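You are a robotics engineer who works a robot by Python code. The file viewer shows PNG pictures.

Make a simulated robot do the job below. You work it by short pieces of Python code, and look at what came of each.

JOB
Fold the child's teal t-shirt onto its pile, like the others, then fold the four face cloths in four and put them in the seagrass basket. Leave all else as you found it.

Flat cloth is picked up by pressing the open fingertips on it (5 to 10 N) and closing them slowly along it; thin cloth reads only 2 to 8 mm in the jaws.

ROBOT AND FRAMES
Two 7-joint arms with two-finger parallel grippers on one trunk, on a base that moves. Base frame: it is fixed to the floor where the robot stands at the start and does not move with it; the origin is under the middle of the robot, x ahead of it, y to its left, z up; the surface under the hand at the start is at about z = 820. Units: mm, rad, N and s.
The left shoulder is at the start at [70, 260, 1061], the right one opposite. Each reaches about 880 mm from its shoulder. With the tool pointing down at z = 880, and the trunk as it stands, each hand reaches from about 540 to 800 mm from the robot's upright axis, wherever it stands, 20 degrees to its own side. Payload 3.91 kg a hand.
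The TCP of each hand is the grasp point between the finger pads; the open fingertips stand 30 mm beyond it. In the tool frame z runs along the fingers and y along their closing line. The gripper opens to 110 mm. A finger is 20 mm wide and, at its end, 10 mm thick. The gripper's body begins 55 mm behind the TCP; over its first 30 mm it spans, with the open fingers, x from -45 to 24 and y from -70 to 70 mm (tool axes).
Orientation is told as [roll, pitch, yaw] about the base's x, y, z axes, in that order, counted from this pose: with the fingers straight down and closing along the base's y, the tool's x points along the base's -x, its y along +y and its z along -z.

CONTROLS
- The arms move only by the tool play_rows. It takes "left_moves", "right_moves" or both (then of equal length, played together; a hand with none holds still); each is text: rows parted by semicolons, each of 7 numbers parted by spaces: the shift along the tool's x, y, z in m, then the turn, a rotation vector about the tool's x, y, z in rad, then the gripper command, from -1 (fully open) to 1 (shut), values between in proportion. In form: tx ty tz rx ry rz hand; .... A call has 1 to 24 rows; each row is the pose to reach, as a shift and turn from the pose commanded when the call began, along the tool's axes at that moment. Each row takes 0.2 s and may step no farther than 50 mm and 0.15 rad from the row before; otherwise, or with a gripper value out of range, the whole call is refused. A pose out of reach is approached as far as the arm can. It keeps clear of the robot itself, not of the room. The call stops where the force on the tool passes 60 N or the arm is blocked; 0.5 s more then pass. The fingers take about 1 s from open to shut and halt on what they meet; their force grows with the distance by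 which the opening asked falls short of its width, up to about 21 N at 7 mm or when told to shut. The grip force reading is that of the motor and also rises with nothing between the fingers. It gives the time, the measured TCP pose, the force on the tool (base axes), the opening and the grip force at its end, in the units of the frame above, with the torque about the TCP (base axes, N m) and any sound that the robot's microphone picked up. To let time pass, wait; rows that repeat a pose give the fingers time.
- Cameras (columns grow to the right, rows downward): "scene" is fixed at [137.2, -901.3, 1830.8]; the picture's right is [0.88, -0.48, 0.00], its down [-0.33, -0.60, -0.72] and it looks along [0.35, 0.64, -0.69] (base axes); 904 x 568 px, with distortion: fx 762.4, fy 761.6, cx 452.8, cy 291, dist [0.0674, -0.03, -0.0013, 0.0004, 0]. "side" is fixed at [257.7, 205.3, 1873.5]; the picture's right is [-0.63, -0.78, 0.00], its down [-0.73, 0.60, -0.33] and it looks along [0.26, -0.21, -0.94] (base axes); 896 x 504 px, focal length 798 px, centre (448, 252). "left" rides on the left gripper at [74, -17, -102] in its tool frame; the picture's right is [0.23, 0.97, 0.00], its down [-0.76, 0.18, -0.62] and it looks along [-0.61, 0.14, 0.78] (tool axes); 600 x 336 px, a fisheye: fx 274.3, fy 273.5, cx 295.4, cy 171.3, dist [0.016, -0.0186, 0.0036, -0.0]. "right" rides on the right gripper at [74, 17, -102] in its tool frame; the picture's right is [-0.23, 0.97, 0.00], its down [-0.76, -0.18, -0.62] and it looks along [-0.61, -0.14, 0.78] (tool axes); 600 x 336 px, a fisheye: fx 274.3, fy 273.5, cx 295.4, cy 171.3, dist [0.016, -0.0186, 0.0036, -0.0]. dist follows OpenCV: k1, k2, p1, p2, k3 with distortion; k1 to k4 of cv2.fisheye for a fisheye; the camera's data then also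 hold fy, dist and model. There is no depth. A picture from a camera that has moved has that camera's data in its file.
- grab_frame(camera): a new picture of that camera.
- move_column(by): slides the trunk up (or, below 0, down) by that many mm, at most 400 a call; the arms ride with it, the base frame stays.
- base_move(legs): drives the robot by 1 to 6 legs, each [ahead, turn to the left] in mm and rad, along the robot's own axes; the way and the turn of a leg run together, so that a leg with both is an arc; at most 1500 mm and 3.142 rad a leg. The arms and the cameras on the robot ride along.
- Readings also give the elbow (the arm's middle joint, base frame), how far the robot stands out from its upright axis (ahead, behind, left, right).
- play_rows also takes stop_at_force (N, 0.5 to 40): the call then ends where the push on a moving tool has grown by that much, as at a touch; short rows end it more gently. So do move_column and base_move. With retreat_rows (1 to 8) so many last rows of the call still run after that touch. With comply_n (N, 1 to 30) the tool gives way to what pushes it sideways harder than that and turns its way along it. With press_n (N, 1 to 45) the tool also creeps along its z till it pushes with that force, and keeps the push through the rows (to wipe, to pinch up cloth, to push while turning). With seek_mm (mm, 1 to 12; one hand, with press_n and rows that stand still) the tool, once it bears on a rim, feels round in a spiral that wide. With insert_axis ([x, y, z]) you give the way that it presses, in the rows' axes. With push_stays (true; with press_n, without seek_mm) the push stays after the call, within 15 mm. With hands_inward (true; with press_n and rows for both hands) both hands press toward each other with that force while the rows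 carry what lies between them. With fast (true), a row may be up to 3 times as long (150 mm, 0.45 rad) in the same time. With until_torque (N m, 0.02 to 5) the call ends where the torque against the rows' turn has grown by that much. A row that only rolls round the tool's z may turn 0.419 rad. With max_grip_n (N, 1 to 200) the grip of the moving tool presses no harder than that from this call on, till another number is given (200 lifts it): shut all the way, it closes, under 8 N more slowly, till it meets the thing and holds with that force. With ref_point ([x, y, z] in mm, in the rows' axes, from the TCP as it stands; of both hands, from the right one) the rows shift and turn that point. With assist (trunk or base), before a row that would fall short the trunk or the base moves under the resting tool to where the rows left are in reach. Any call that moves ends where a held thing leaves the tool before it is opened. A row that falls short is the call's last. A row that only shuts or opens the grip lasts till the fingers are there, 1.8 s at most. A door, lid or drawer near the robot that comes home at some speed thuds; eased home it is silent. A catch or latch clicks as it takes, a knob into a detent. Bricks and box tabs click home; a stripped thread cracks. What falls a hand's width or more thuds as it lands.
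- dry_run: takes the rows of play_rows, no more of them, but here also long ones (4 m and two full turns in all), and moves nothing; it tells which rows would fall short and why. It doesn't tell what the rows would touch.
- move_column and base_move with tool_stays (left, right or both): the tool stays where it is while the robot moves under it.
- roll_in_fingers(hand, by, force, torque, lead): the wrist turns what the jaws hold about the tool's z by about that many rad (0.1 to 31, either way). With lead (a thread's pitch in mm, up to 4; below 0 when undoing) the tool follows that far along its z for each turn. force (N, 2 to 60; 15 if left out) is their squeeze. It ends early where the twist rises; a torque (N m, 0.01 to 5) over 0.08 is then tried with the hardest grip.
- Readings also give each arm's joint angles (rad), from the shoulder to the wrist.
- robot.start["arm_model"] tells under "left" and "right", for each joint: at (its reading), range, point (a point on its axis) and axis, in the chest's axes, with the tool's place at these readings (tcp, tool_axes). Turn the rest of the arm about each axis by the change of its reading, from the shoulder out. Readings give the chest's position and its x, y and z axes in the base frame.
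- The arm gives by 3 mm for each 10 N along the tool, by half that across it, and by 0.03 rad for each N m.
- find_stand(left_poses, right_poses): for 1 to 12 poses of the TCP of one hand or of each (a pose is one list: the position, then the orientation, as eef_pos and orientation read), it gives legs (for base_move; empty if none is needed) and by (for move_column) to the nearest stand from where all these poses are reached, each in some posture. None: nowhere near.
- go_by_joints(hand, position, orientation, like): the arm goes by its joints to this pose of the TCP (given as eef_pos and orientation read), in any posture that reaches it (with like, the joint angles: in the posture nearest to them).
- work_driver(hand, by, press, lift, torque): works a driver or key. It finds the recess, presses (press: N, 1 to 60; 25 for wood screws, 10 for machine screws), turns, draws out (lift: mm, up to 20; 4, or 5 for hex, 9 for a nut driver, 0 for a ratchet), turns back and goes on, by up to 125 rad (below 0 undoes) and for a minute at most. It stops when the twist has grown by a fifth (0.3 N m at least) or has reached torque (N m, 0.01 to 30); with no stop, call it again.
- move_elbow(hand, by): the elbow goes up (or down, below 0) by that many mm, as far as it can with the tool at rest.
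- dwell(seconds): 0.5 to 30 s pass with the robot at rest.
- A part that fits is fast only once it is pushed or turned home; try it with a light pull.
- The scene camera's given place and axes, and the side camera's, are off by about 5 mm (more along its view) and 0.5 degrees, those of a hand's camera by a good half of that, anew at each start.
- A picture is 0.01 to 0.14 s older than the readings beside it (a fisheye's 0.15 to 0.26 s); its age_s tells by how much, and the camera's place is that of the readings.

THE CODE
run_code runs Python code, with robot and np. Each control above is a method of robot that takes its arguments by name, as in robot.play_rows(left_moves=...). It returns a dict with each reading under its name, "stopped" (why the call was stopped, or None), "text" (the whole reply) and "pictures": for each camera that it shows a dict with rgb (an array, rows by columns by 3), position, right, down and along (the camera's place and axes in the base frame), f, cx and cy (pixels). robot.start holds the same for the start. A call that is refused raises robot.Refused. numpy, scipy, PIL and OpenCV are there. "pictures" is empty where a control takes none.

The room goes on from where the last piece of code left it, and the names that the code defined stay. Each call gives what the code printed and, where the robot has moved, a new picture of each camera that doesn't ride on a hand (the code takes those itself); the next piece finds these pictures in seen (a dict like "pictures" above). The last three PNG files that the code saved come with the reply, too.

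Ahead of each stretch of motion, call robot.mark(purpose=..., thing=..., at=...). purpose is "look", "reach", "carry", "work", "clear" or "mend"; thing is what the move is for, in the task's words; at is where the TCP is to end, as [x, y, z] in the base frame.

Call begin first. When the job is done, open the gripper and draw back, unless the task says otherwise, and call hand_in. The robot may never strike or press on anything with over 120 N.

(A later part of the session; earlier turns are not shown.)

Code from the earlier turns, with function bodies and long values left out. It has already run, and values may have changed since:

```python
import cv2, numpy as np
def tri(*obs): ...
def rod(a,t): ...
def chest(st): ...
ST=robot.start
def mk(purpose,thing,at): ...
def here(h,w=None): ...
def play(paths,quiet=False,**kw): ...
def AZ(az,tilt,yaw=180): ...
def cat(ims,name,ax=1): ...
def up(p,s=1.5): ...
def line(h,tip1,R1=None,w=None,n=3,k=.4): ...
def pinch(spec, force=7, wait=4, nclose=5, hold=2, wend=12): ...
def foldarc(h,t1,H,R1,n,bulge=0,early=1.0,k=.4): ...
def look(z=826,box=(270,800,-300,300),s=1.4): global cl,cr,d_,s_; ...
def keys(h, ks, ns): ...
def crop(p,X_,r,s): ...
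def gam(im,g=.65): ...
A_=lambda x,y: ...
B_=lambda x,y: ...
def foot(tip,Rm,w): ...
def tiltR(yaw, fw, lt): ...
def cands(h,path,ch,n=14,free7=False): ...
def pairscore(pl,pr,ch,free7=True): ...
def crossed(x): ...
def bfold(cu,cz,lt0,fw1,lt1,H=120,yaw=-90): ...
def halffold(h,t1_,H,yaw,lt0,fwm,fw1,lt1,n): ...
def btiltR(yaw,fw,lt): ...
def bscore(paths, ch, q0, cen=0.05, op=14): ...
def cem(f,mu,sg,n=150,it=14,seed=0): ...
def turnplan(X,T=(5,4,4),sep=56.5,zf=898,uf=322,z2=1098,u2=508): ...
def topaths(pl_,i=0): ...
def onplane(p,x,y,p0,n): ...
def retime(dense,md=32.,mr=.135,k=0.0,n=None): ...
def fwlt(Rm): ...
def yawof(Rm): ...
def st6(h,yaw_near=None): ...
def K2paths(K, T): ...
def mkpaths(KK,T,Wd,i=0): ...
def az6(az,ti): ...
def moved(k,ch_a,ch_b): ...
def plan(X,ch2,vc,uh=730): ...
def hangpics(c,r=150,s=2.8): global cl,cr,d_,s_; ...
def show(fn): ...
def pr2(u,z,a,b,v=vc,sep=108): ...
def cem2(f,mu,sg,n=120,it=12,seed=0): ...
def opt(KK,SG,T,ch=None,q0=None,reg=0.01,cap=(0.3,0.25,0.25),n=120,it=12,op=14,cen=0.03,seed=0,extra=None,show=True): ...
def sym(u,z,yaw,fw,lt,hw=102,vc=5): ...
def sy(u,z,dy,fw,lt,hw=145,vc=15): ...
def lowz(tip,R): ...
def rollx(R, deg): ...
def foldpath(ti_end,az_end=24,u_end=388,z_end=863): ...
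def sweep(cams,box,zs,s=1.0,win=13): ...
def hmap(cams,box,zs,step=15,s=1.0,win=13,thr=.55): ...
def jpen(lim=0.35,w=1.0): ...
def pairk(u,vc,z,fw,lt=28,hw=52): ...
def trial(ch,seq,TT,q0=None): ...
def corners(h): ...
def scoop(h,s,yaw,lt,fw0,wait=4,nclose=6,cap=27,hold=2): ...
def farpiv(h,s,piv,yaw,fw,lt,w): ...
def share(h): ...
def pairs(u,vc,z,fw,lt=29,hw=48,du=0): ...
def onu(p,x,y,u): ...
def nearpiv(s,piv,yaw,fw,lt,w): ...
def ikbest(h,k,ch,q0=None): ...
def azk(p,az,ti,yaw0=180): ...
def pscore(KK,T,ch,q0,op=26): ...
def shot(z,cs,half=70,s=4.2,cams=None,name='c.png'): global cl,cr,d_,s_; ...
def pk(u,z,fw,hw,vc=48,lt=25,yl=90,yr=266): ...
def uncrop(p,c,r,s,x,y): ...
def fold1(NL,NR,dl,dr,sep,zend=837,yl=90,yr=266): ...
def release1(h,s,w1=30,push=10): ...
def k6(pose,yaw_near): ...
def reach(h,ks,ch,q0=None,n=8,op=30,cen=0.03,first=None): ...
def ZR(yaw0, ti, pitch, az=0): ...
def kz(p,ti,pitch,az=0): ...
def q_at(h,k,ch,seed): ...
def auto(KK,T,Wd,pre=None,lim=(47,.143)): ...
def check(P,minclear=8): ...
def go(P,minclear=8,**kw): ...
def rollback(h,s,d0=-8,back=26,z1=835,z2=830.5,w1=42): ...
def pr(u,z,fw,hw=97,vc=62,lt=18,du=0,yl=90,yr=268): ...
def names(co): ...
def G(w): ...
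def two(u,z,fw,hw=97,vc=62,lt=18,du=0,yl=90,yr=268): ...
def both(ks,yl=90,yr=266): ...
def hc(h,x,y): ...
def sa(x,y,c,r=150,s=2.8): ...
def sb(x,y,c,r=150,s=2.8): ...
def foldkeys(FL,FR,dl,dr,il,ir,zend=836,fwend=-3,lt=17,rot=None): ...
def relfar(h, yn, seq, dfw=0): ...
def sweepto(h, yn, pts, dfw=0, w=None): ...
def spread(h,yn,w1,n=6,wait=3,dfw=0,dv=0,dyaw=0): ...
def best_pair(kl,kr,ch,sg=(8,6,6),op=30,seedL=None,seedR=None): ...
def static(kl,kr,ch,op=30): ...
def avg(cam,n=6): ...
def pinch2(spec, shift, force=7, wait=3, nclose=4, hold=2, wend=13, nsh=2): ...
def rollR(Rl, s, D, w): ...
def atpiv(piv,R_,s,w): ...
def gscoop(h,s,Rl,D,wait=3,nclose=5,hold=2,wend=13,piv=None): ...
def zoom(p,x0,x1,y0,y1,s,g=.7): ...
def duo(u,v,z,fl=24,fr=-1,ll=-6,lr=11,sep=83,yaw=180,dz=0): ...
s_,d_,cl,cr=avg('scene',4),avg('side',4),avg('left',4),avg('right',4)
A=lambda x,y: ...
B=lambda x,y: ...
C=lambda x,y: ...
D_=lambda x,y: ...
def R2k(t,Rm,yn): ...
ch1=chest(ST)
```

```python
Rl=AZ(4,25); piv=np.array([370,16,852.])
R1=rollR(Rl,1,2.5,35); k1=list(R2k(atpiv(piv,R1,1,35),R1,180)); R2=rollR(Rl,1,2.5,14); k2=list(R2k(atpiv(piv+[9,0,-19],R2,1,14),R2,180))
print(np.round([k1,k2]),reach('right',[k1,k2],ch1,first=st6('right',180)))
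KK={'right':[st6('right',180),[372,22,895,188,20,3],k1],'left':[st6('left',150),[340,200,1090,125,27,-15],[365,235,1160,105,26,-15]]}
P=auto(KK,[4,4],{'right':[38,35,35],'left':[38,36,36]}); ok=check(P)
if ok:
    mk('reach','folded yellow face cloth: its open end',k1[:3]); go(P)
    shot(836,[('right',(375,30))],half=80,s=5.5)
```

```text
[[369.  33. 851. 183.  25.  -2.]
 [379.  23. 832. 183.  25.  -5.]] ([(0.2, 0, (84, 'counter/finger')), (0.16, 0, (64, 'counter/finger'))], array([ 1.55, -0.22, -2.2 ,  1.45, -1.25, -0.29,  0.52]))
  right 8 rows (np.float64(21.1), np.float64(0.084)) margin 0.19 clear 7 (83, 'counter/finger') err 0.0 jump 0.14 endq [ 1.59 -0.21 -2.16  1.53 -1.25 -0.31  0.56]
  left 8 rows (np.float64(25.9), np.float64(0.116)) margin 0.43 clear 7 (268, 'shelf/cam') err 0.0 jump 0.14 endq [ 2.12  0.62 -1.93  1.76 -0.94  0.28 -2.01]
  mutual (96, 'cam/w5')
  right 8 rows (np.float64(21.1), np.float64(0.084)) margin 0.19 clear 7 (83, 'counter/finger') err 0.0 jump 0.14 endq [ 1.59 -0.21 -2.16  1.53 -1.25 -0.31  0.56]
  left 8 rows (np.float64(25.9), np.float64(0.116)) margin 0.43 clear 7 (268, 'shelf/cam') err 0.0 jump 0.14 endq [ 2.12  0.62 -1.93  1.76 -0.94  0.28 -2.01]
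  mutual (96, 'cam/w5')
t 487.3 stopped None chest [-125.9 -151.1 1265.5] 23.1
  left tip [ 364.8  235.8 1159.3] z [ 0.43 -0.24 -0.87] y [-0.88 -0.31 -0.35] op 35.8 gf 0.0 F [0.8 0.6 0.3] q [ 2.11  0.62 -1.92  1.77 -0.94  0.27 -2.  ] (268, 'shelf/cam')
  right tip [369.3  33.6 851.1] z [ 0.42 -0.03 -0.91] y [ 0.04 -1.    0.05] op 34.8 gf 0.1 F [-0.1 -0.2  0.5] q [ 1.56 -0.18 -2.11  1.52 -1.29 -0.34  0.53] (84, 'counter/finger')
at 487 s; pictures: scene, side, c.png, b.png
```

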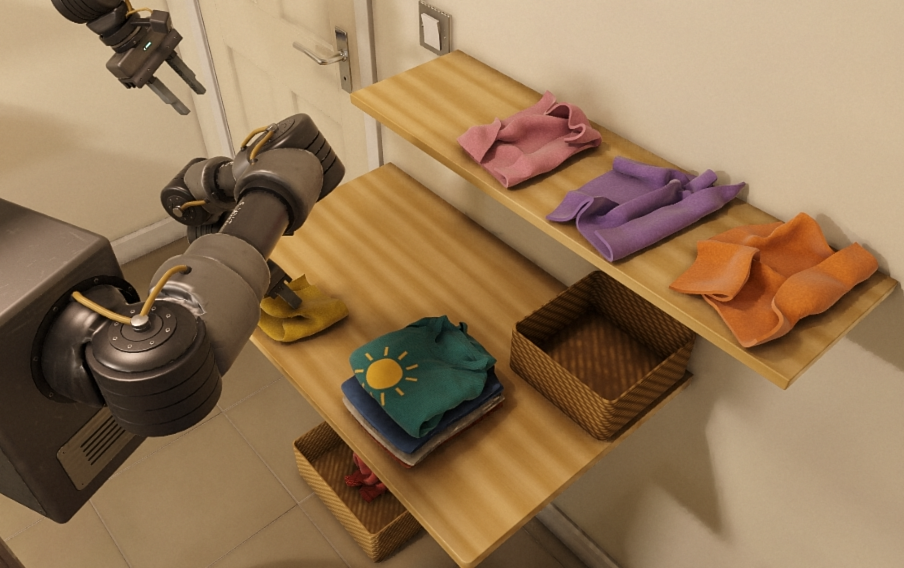

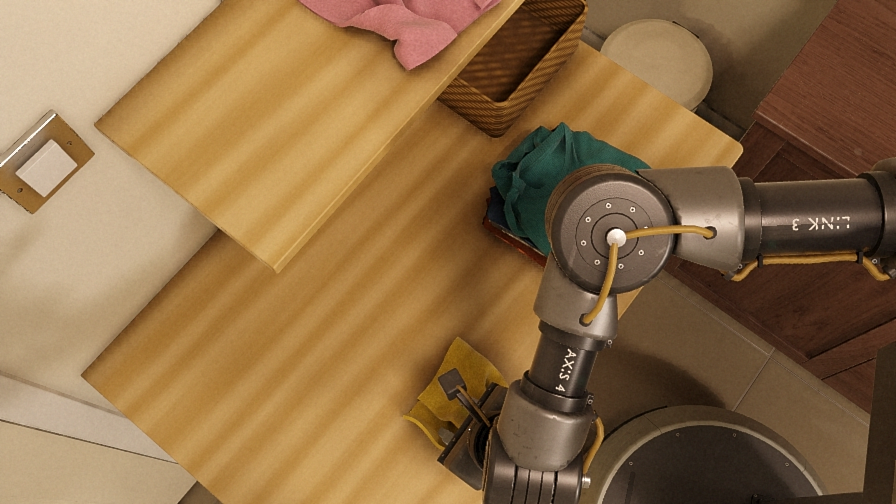

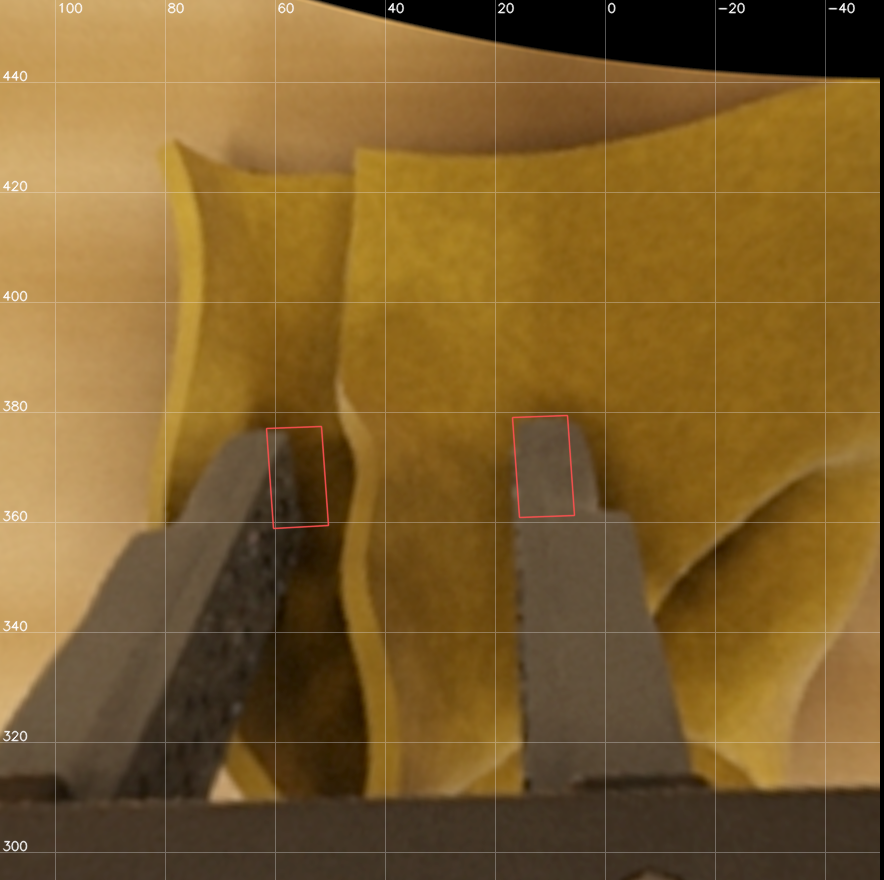

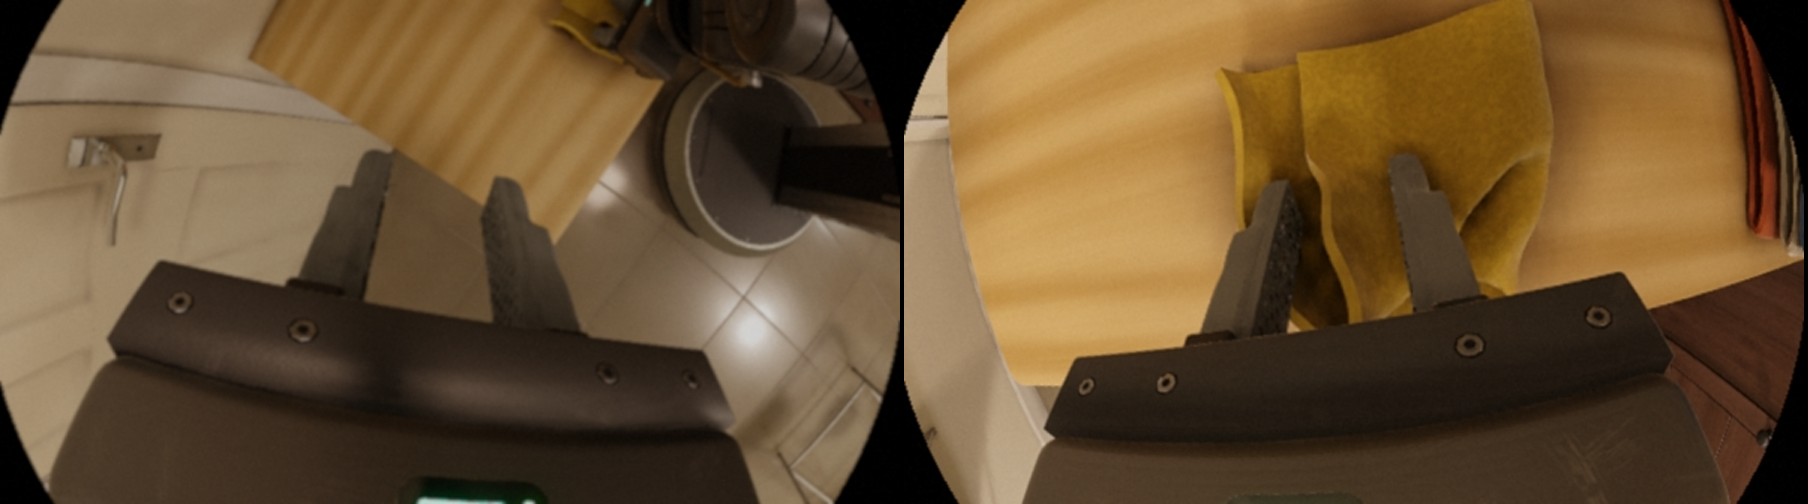

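```python
mk('reach','folded yellow face cloth: pinch all four layers',[379,22,833])
go({'right':[(atpiv([373,15,846.],R1,1,35),R1,35),(atpiv([376,14,840.],R1,1,35),R1,35)]})
p=gscoop('right',1,Rl,2.5,wait=3,nclose=4,hold=2,wend=18)
r=play({'right':p},press_n=8)
shot(832,[('right',(375,30))],half=80,s=5.5)
```

```text
right 2 rows (np.float64(6.8), np.float64(0.006)) margin 0.19 clear 1 (71, 'counter/finger') err 0.0 jump 0.02 endq [ 1.54 -0.19 -2.14  1.49 -1.26 -0.35  0.51]
  mutual (130, 'finger/w5')
t 488.2 stopped None chest [-126.3 -151.1 1266.5] 23.1
  left tip [ 364.4  235.8 1159.5] z [ 0.43 -0.24 -0.87] y [-0.88 -0.31 -0.35] op 35.8 gf 0.1 F [0.4 0.3 0.2] q [ 2.11  0.62 -1.92  1.77 -0.94  0.27 -2.  ] (269, 'shelf/cam')
  right tip [374.4  31.6 840. ] z [ 0.42 -0.04 -0.9 ] y [ 0.04 -1.    0.06] op 34.8 gf 0.1 F [-1.1  0.6  2.7] q [ 1.54 -0.19 -2.15  1.48 -1.26 -0.34  0.51] (72, 'counter/finger')
t 490.4 stopped None chest [-126.9 -151.3 1266.5] 23.1
  left tip [ 363.9  235.6 1159.7] z [ 0.43 -0.24 -0.87] y [-0.88 -0.31 -0.35] op 35.8 gf 0.1 F [0.3 0.1 0.4] q [ 2.11  0.62 -1.92  1.77 -0.94  0.27 -2.  ] (269, 'shelf/cam')
  right tip [377.4  17.8 837.4] z [ 0.43 -0.07 -0.9 ] y [ 0.03 -1.    0.09] op 3.6 gf 18.1 F [-0.7  0.9  7.9] q [ 1.53 -0.18 -2.15  1.49 -1.28 -0.34  0.52] (70, 'counter/finger')
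at 490 s; pictures: scene, side, c.png, b.png
```

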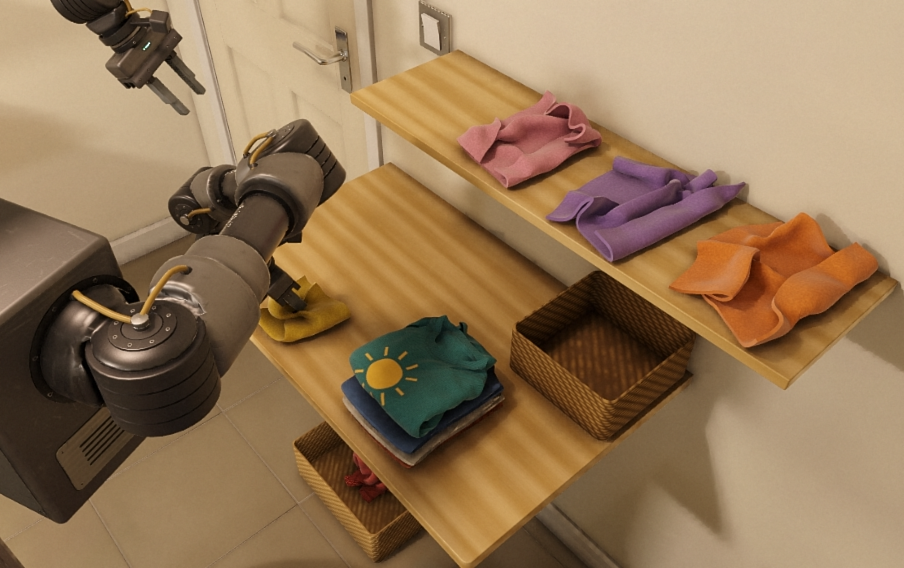

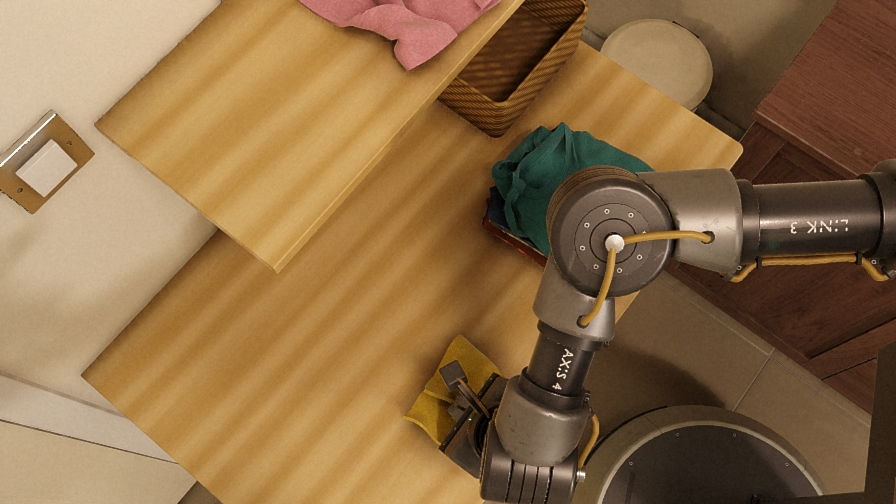

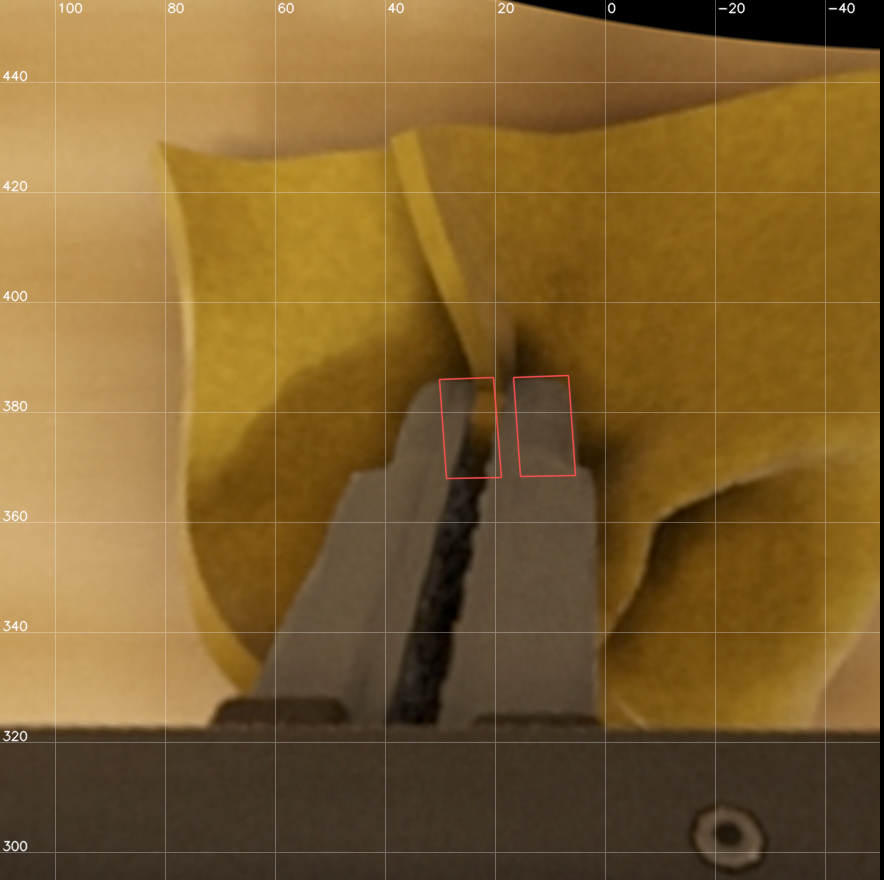

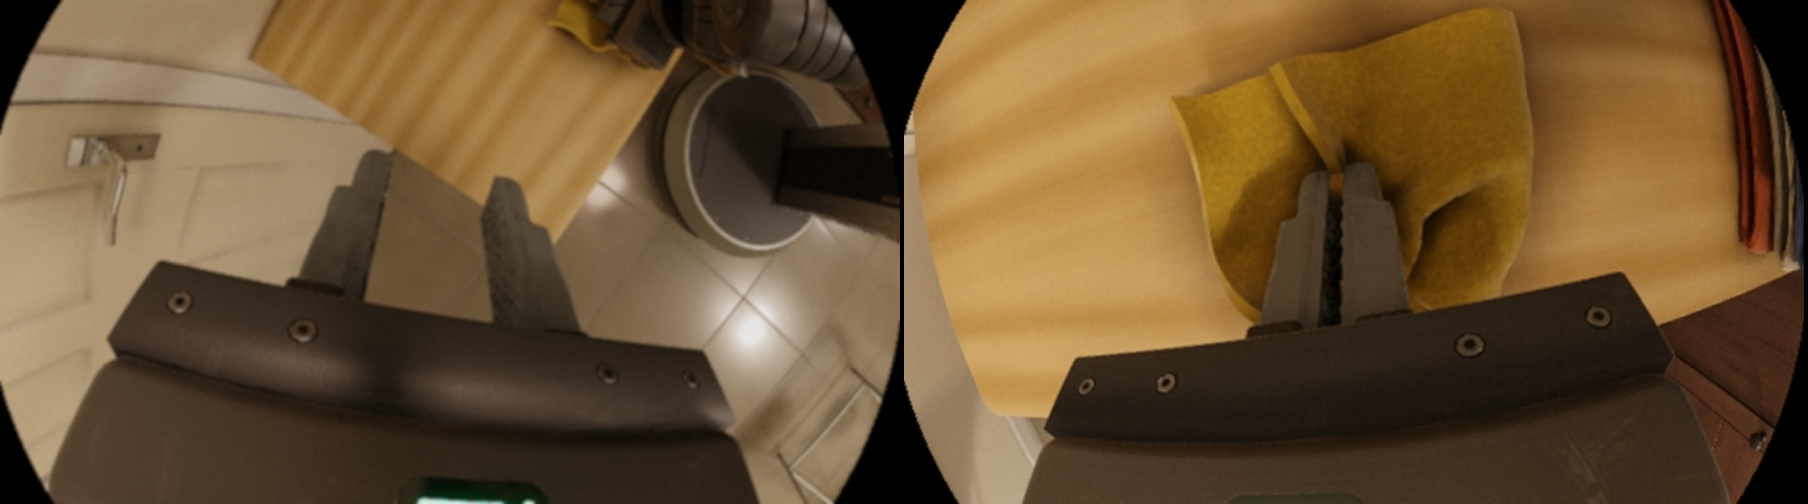

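```python
t,Rm,w=here('right'); c0=t+Rm@np.array([-9,0,0.]); c1=np.array([445,0,c0[2]+.7]); n=13; p=[]
for i in range(n):
    a=(i+1)/n; a=.75*a+.25*(3*a*a-2*a**3); Rz=rod((0,0,1),np.radians(86)*a); R_=Rz@Rm
    p.append((c0+(c1-c0)*a+Rz@(t-c0),R_,0))
ok=check({'right':p})
if ok:
    mk('mend','folded yellow face cloth: turn its open end toward me',p[-1][0]); play({'right':p},press_n=5)
    look(834,(300,560,-130,130),3.3)
```

```text
right 13 rows (np.float64(7.1), np.float64(0.13)) margin 0.23 clear 0 (70, 'counter/finger') err 0.0 jump 0.19 endq [ 1.62  0.27 -2.33  1.58 -0.4  -0.12 -1.43]
  mutual (145, 'finger/w5')
t 493.6 stopped None chest [-126.2 -151.1 1266.5] 23.1
  left tip [ 364.5  235.8 1159.4] z [ 0.43 -0.24 -0.87] y [-0.88 -0.31 -0.35] op 35.8 gf 0.1 F [0.6 0.8 0.4] q [ 2.11  0.62 -1.92  1.77 -0.94  0.27 -2.  ] (269, 'shelf/cam')
  right tip [442.9   7.7 840.8] z [ 0.1   0.43 -0.9 ] y [ 0.99 -0.05  0.09] op 3.4 gf 17.7 F [-0.7  0.5  2.2] q [ 1.65  0.25 -2.39  1.61 -0.35 -0.13 -1.39] (74, 'counter/finger')
at 494 s; pictures: scene, side, a.png, b.png
```

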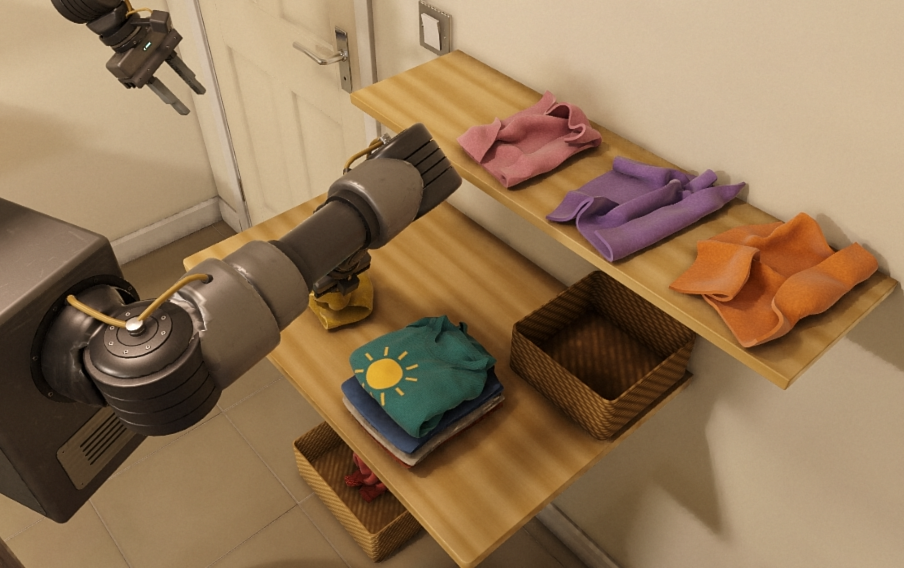

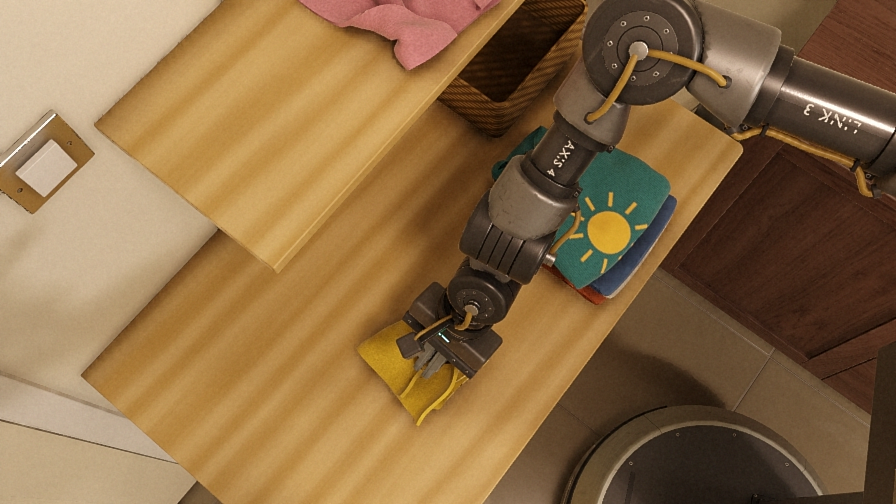

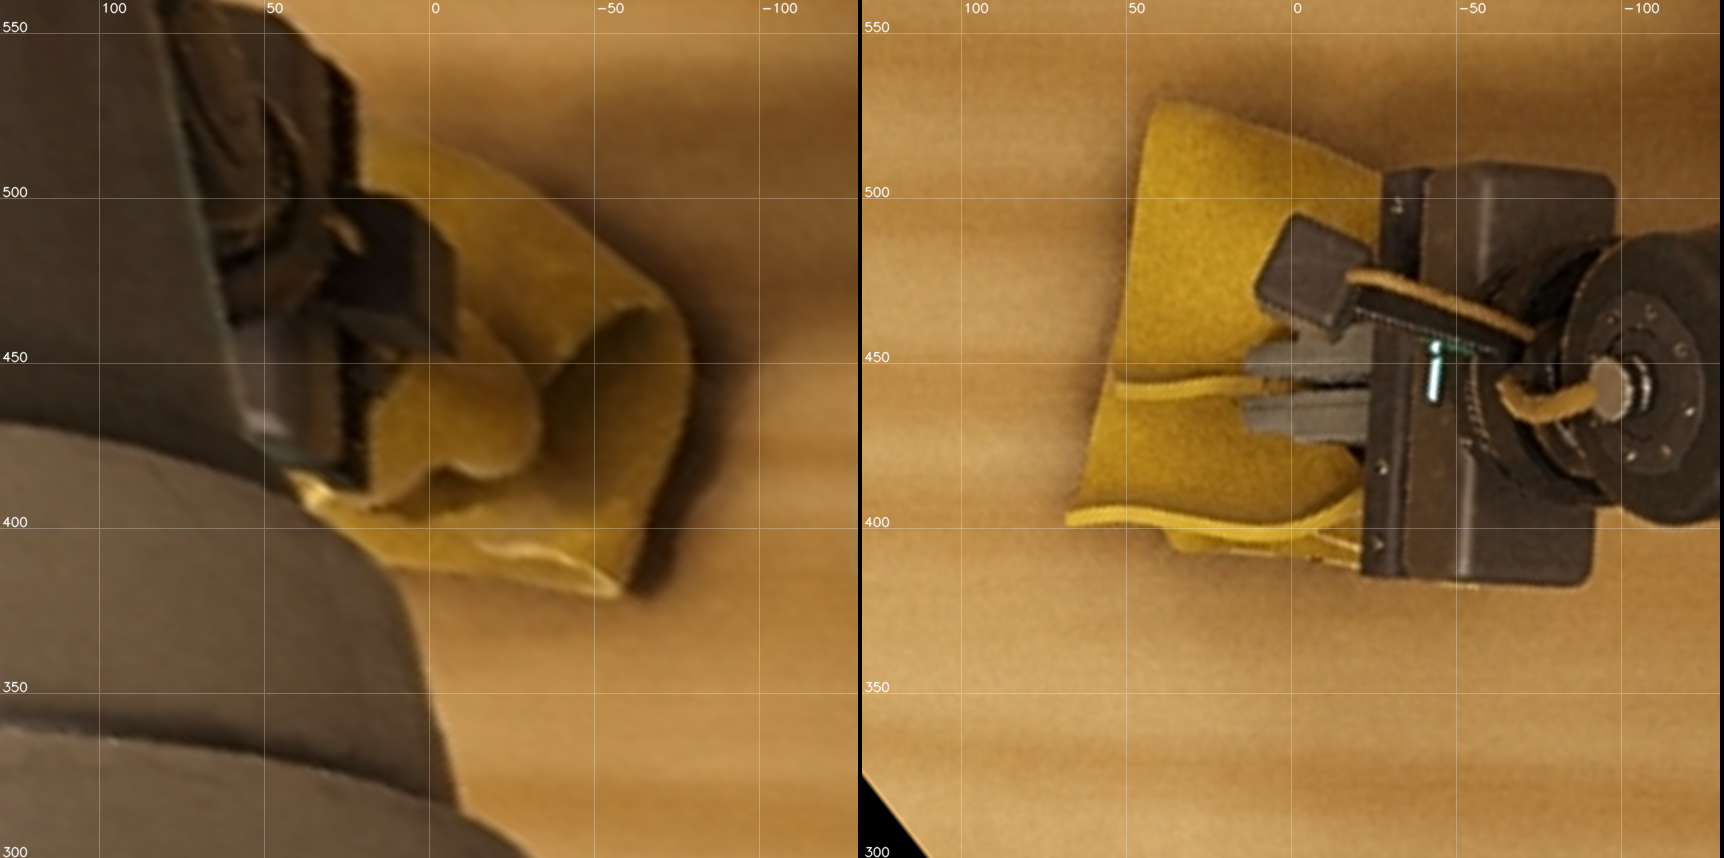

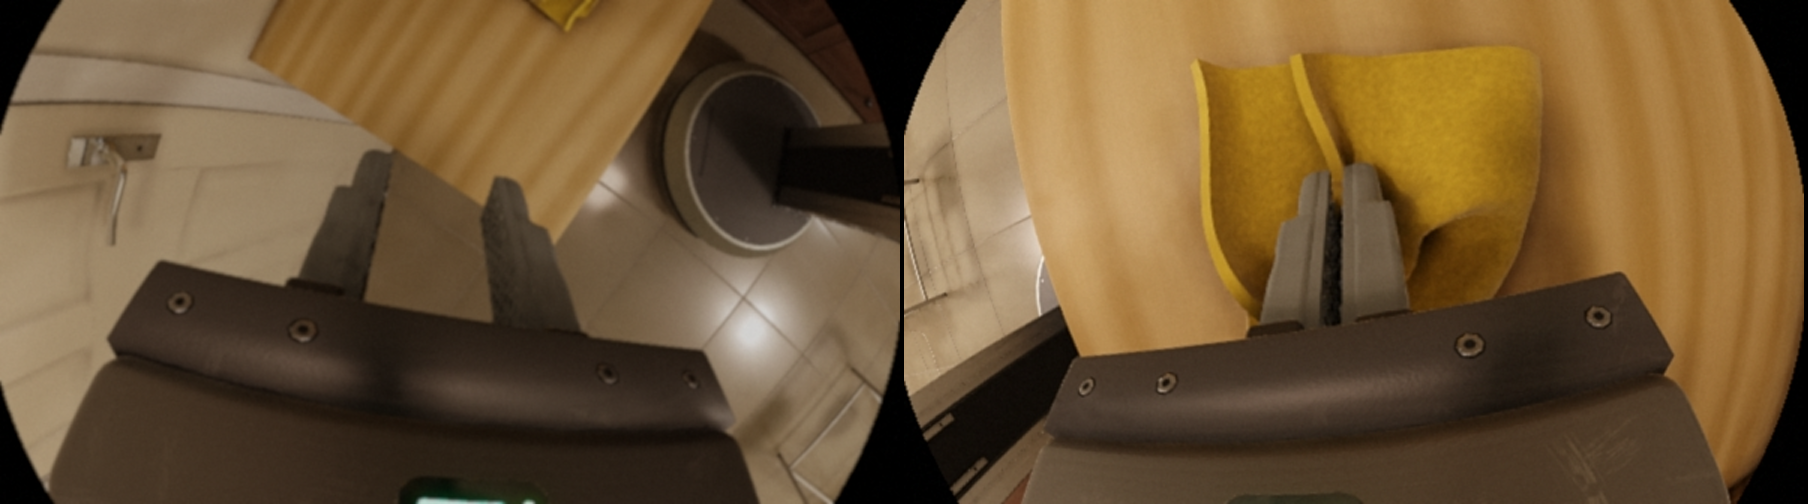

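```python
t,Rm,w=here('right'); pv0=t+Rm[:,1]*w/2
Rl=AZ(84,25); print(Rl[:,1].round(2),Rl[:,2].round(2))
Ra=rollR(Rl,1,5,30); R1=rollR(Rl,1,12.5,52)
pv=np.array([434,13,845.])
P={'right':[(atpiv(pv0+[0,0,5],Rm,1,14),Rm,14),(atpiv(pv0+[0,0,18],Ra,1,32),Ra,32),(atpiv(pv0+[-3,0,27],rollR(Rl,1,9,50),1,50),rollR(Rl,1,9,50),50),(atpiv(pv+[1,-6,22],R1,1,52),R1,52),(atpiv(pv+[0,-3,10],R1,1,52),R1,52),(atpiv(pv,R1,1,52),R1,52)]}
mk('reach','folded yellow face cloth: its open end',P['right'][-1][0]); go(P)
shot(830,[('right',(420,5))],half=80,s=5.5)
```

```text
[ 0.99 -0.1  -0.  ] [ 0.04  0.42 -0.91]
  right 6 rows (np.float64(16.4), np.float64(0.125)) margin 0.2 clear 5 (66, 'counter/finger') err 0.0 jump 0.16 endq [ 1.61  0.19 -2.29  1.74 -0.55 -0.46 -1.16]
  mutual (242, 'finger/cam')
t 495.3 stopped None chest [-125.9 -151.3 1266.1] 23.1
  left tip [ 364.7  235.6 1159.5] z [ 0.43 -0.24 -0.87] y [-0.88 -0.31 -0.35] op 35.8 gf 0.1 F [0.2 0.6 0.3] q [ 2.11  0.62 -1.92  1.77 -0.94  0.27 -2.  ] (268, 'shelf/cam')
  right tip [409.   17.8 839.1] z [ 0.26  0.38 -0.89] y [ 0.96 -0.19  0.2 ] op 52.3 gf 0.2 F [ 0.4 -0.2  0.4] q [ 1.54  0.24 -2.15  1.74 -0.66 -0.49 -1.23] (66, 'counter/finger')
at 495 s; pictures: scene, side, c.png, b.png
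```

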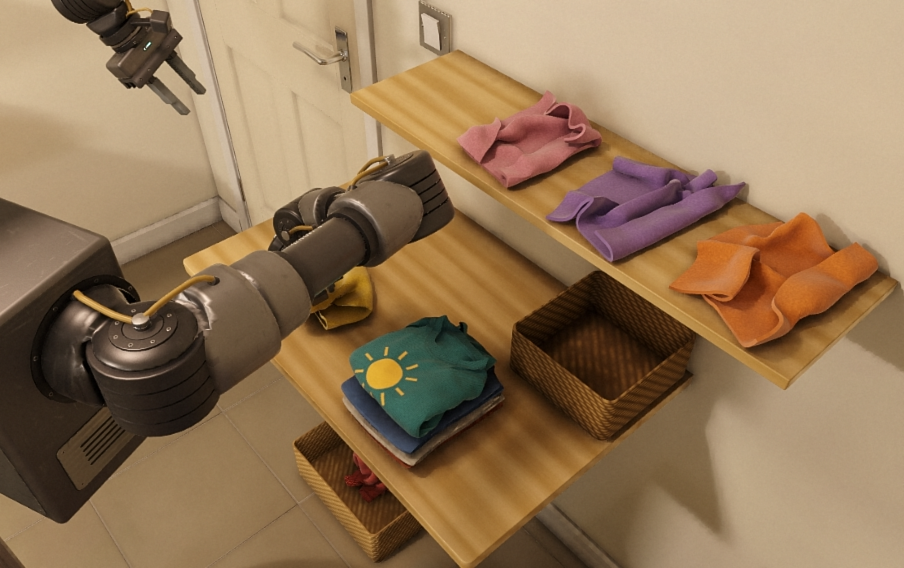

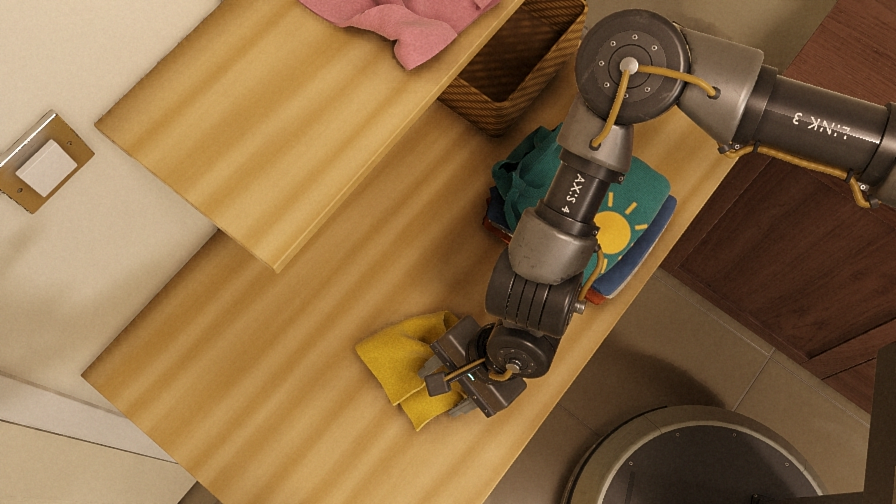

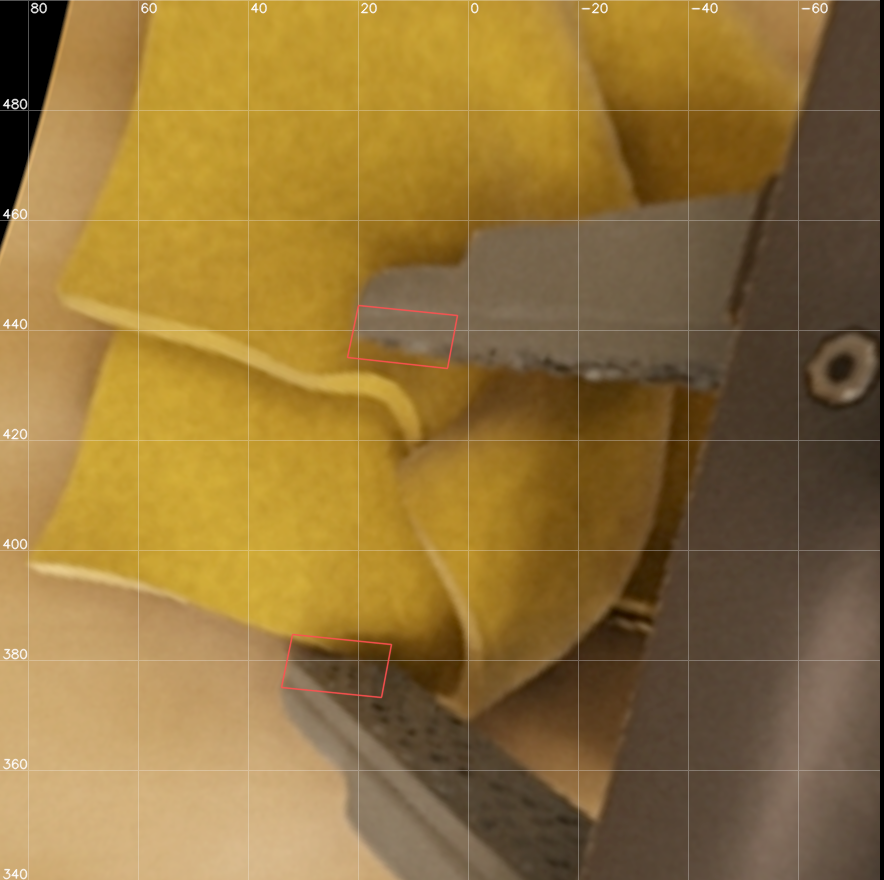

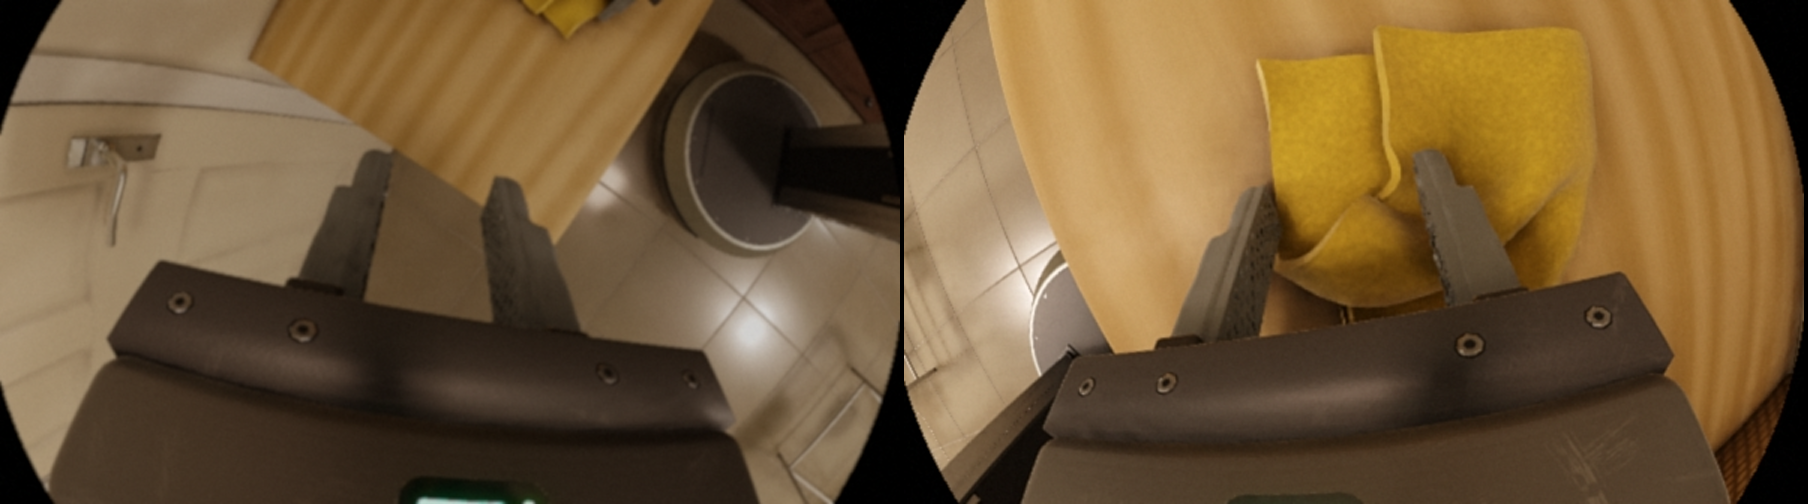

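```python
s_,d_,cl,cr=avg('scene',4),avg('side',4),avg('left',4),avg('right',4)
cat([zoom(d_,345,480,300,440,6),zoom(cr,215,480,5,225,3.8)],'a.png')
```

```text
at 495 s; pictures: a.png
```

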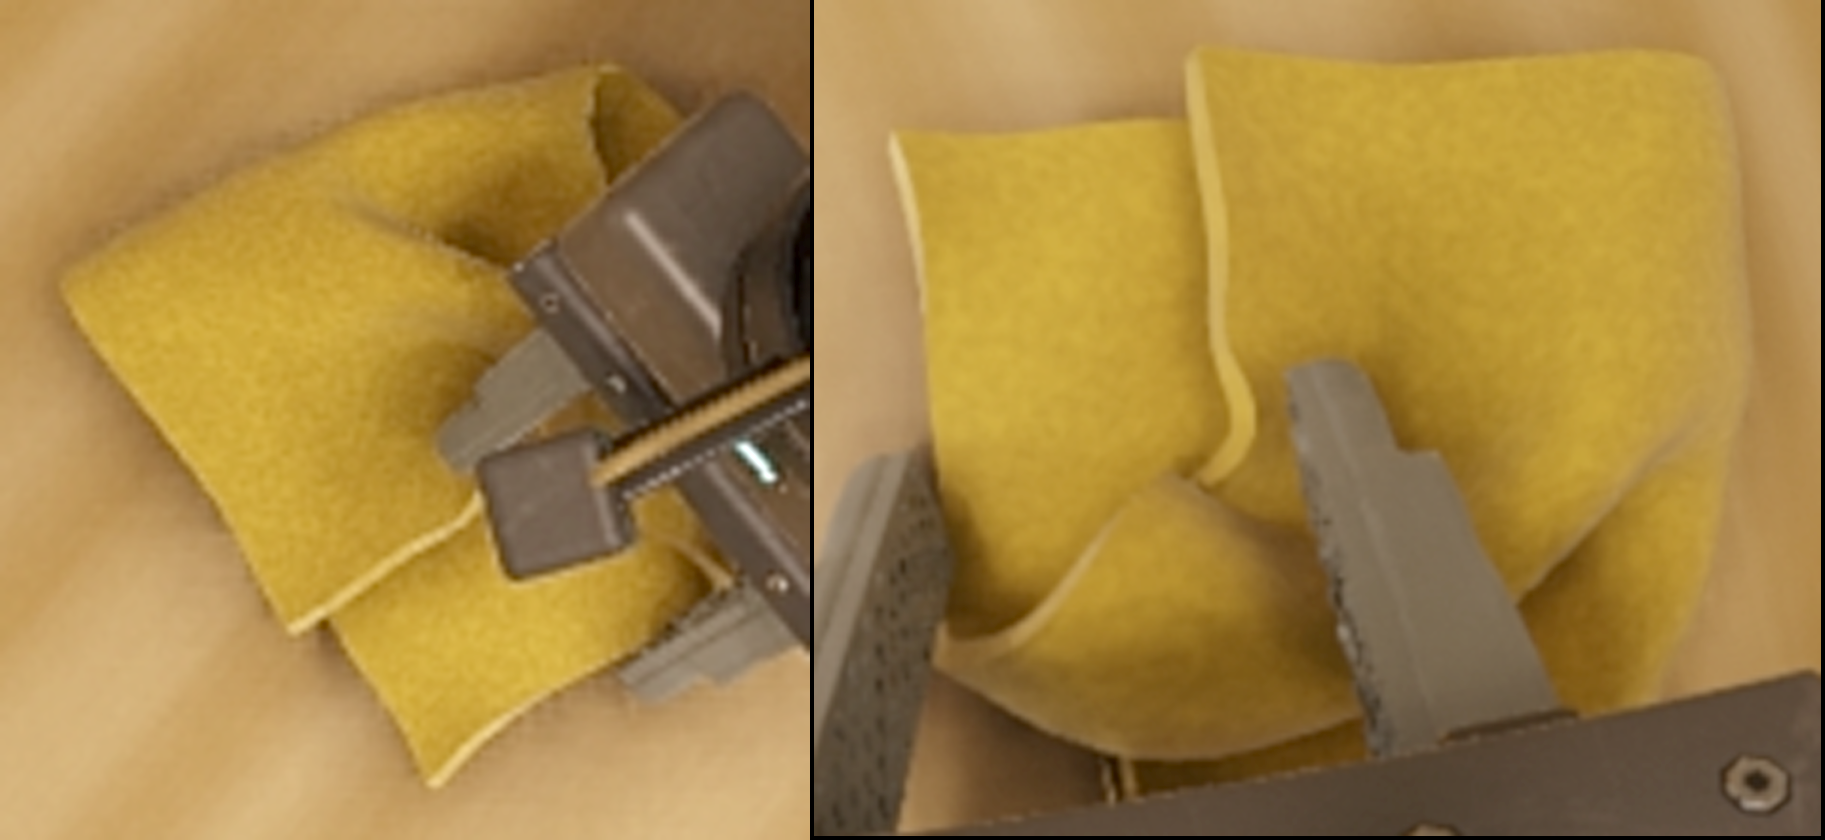

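```python
A=lambda x,y:(d_,345+(x+.5)/6-.5,300+(y+.5)/6-.5); C=lambda x,y:(cr,215+(x-814+.5)/3.8-.5,5+(y+.5)/3.8-.5)
print('T',tri(A(297,628),C(1197,55))); print('S',tri(A(435,783),C(895,138)))
def curve3(pa,pb,xs):
    # for points xs in camera b, the best-matching point on polyline pa (camera a)
    out=[]
    for x in xs:
        best=None
        for (p0,p1) in zip(pa[:-1],pa[1:]):
            for a in np.linspace(0,1,25):
                X,e=tri((p0[0],p0[1]+(p1[1]-p0[1])*a,p0[2]+(p1[2]-p0[2])*a),x)
                if best is None or e[0]<best[1]: best=(X,e[0])
        out.append(best)
    return out
print(curve3([A(297,628),A(400,555),A(470,518)],None,[C(1210,150),C(1218,260),C(1228,360)]))
print(curve3([A(435,783),A(520,715),A(630,655)],None,[C(915,230),C(928,330),C(935,430)]))
print(tri(A(330,620),C(1188,120)))
```

```text
T (array([440. ,  67.5, 851.7]), [0.1, 0.1])
S (array([397.4,  73.9, 845.5]), [0.1, 0.1])
[(array([436.8,  54.4, 848.6]), 0.0), (array([435.9,  40.7, 829.9]), 0.0), (array([426.2,  26.2, 851.7]), 0.3)]
[(array([394.9,  61.4, 840.1]), 0.1), (array([390.7,  47. , 840.1]), 0.0), (array([385.4,  33.4, 836.3]), 0.0)]
(array([437.1,  60.9, 842.7]), [0.2, 0.2])
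at 495 s; pictures: none, as the robot has not moved
```

```python
Rl=AZ(72,5); kT=R2k(atpiv([451,46,853.],Rl,1,30),Rl,260); print(kT.round(1))
k0=st6('right',260)
KK={'right':[k0,[410,12,866,259,13,19],[428,42,872,254,5,9],kT]}
P=auto(KK,[2,3,3],[52,48,30,30]); ok=check(P)
if ok:
    mk('mend','yellow face cloth: top corner',kT[:3]); go(P)
    shot(846,[('right',(430,45))],half=60,s=7)
```

```text
[436.7  50.6 853.  252.    1.5   4.8]
  right 8 rows (np.float64(18.1), np.float64(0.089)) margin 0.37 clear 7 (74, 'shelf/w5') err 0.0 jump 0.15 endq [ 1.57 -0.03 -2.11  1.14 -0.99  0.18 -1.18]
  mutual (172, 'finger/w5')
  right 8 rows (np.float64(18.1), np.float64(0.089)) margin 0.37 clear 7 (74, 'shelf/w5') err 0.0 jump 0.15 endq [ 1.57 -0.03 -2.11  1.14 -0.99  0.18 -1.18]
  mutual (172, 'finger/w5')
t 497.4 stopped None chest [-125.6 -150.8 1266.1] 23.1
  left tip [ 365.   236.1 1159.1] z [ 0.43 -0.24 -0.87] y [-0.88 -0.31 -0.35] op 35.8 gf 0.0 F [0.7 0.7 0.5] q [ 2.11  0.62 -1.92  1.77 -0.94  0.27 -2.  ] (268, 'shelf/cam')
  right tip [436.9  51.7 852.7] z [ 0.02  0.09 -1.  ] y [ 0.95 -0.31 -0.01] op 30.2 gf 0.1 F [0.1 0.1 0.1] q [ 1.57 -0.03 -2.12  1.14 -0.98  0.19 -1.18] (73, 'shelf/w5')
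at 497 s; pictures: scene, side, c.png, b.png
```

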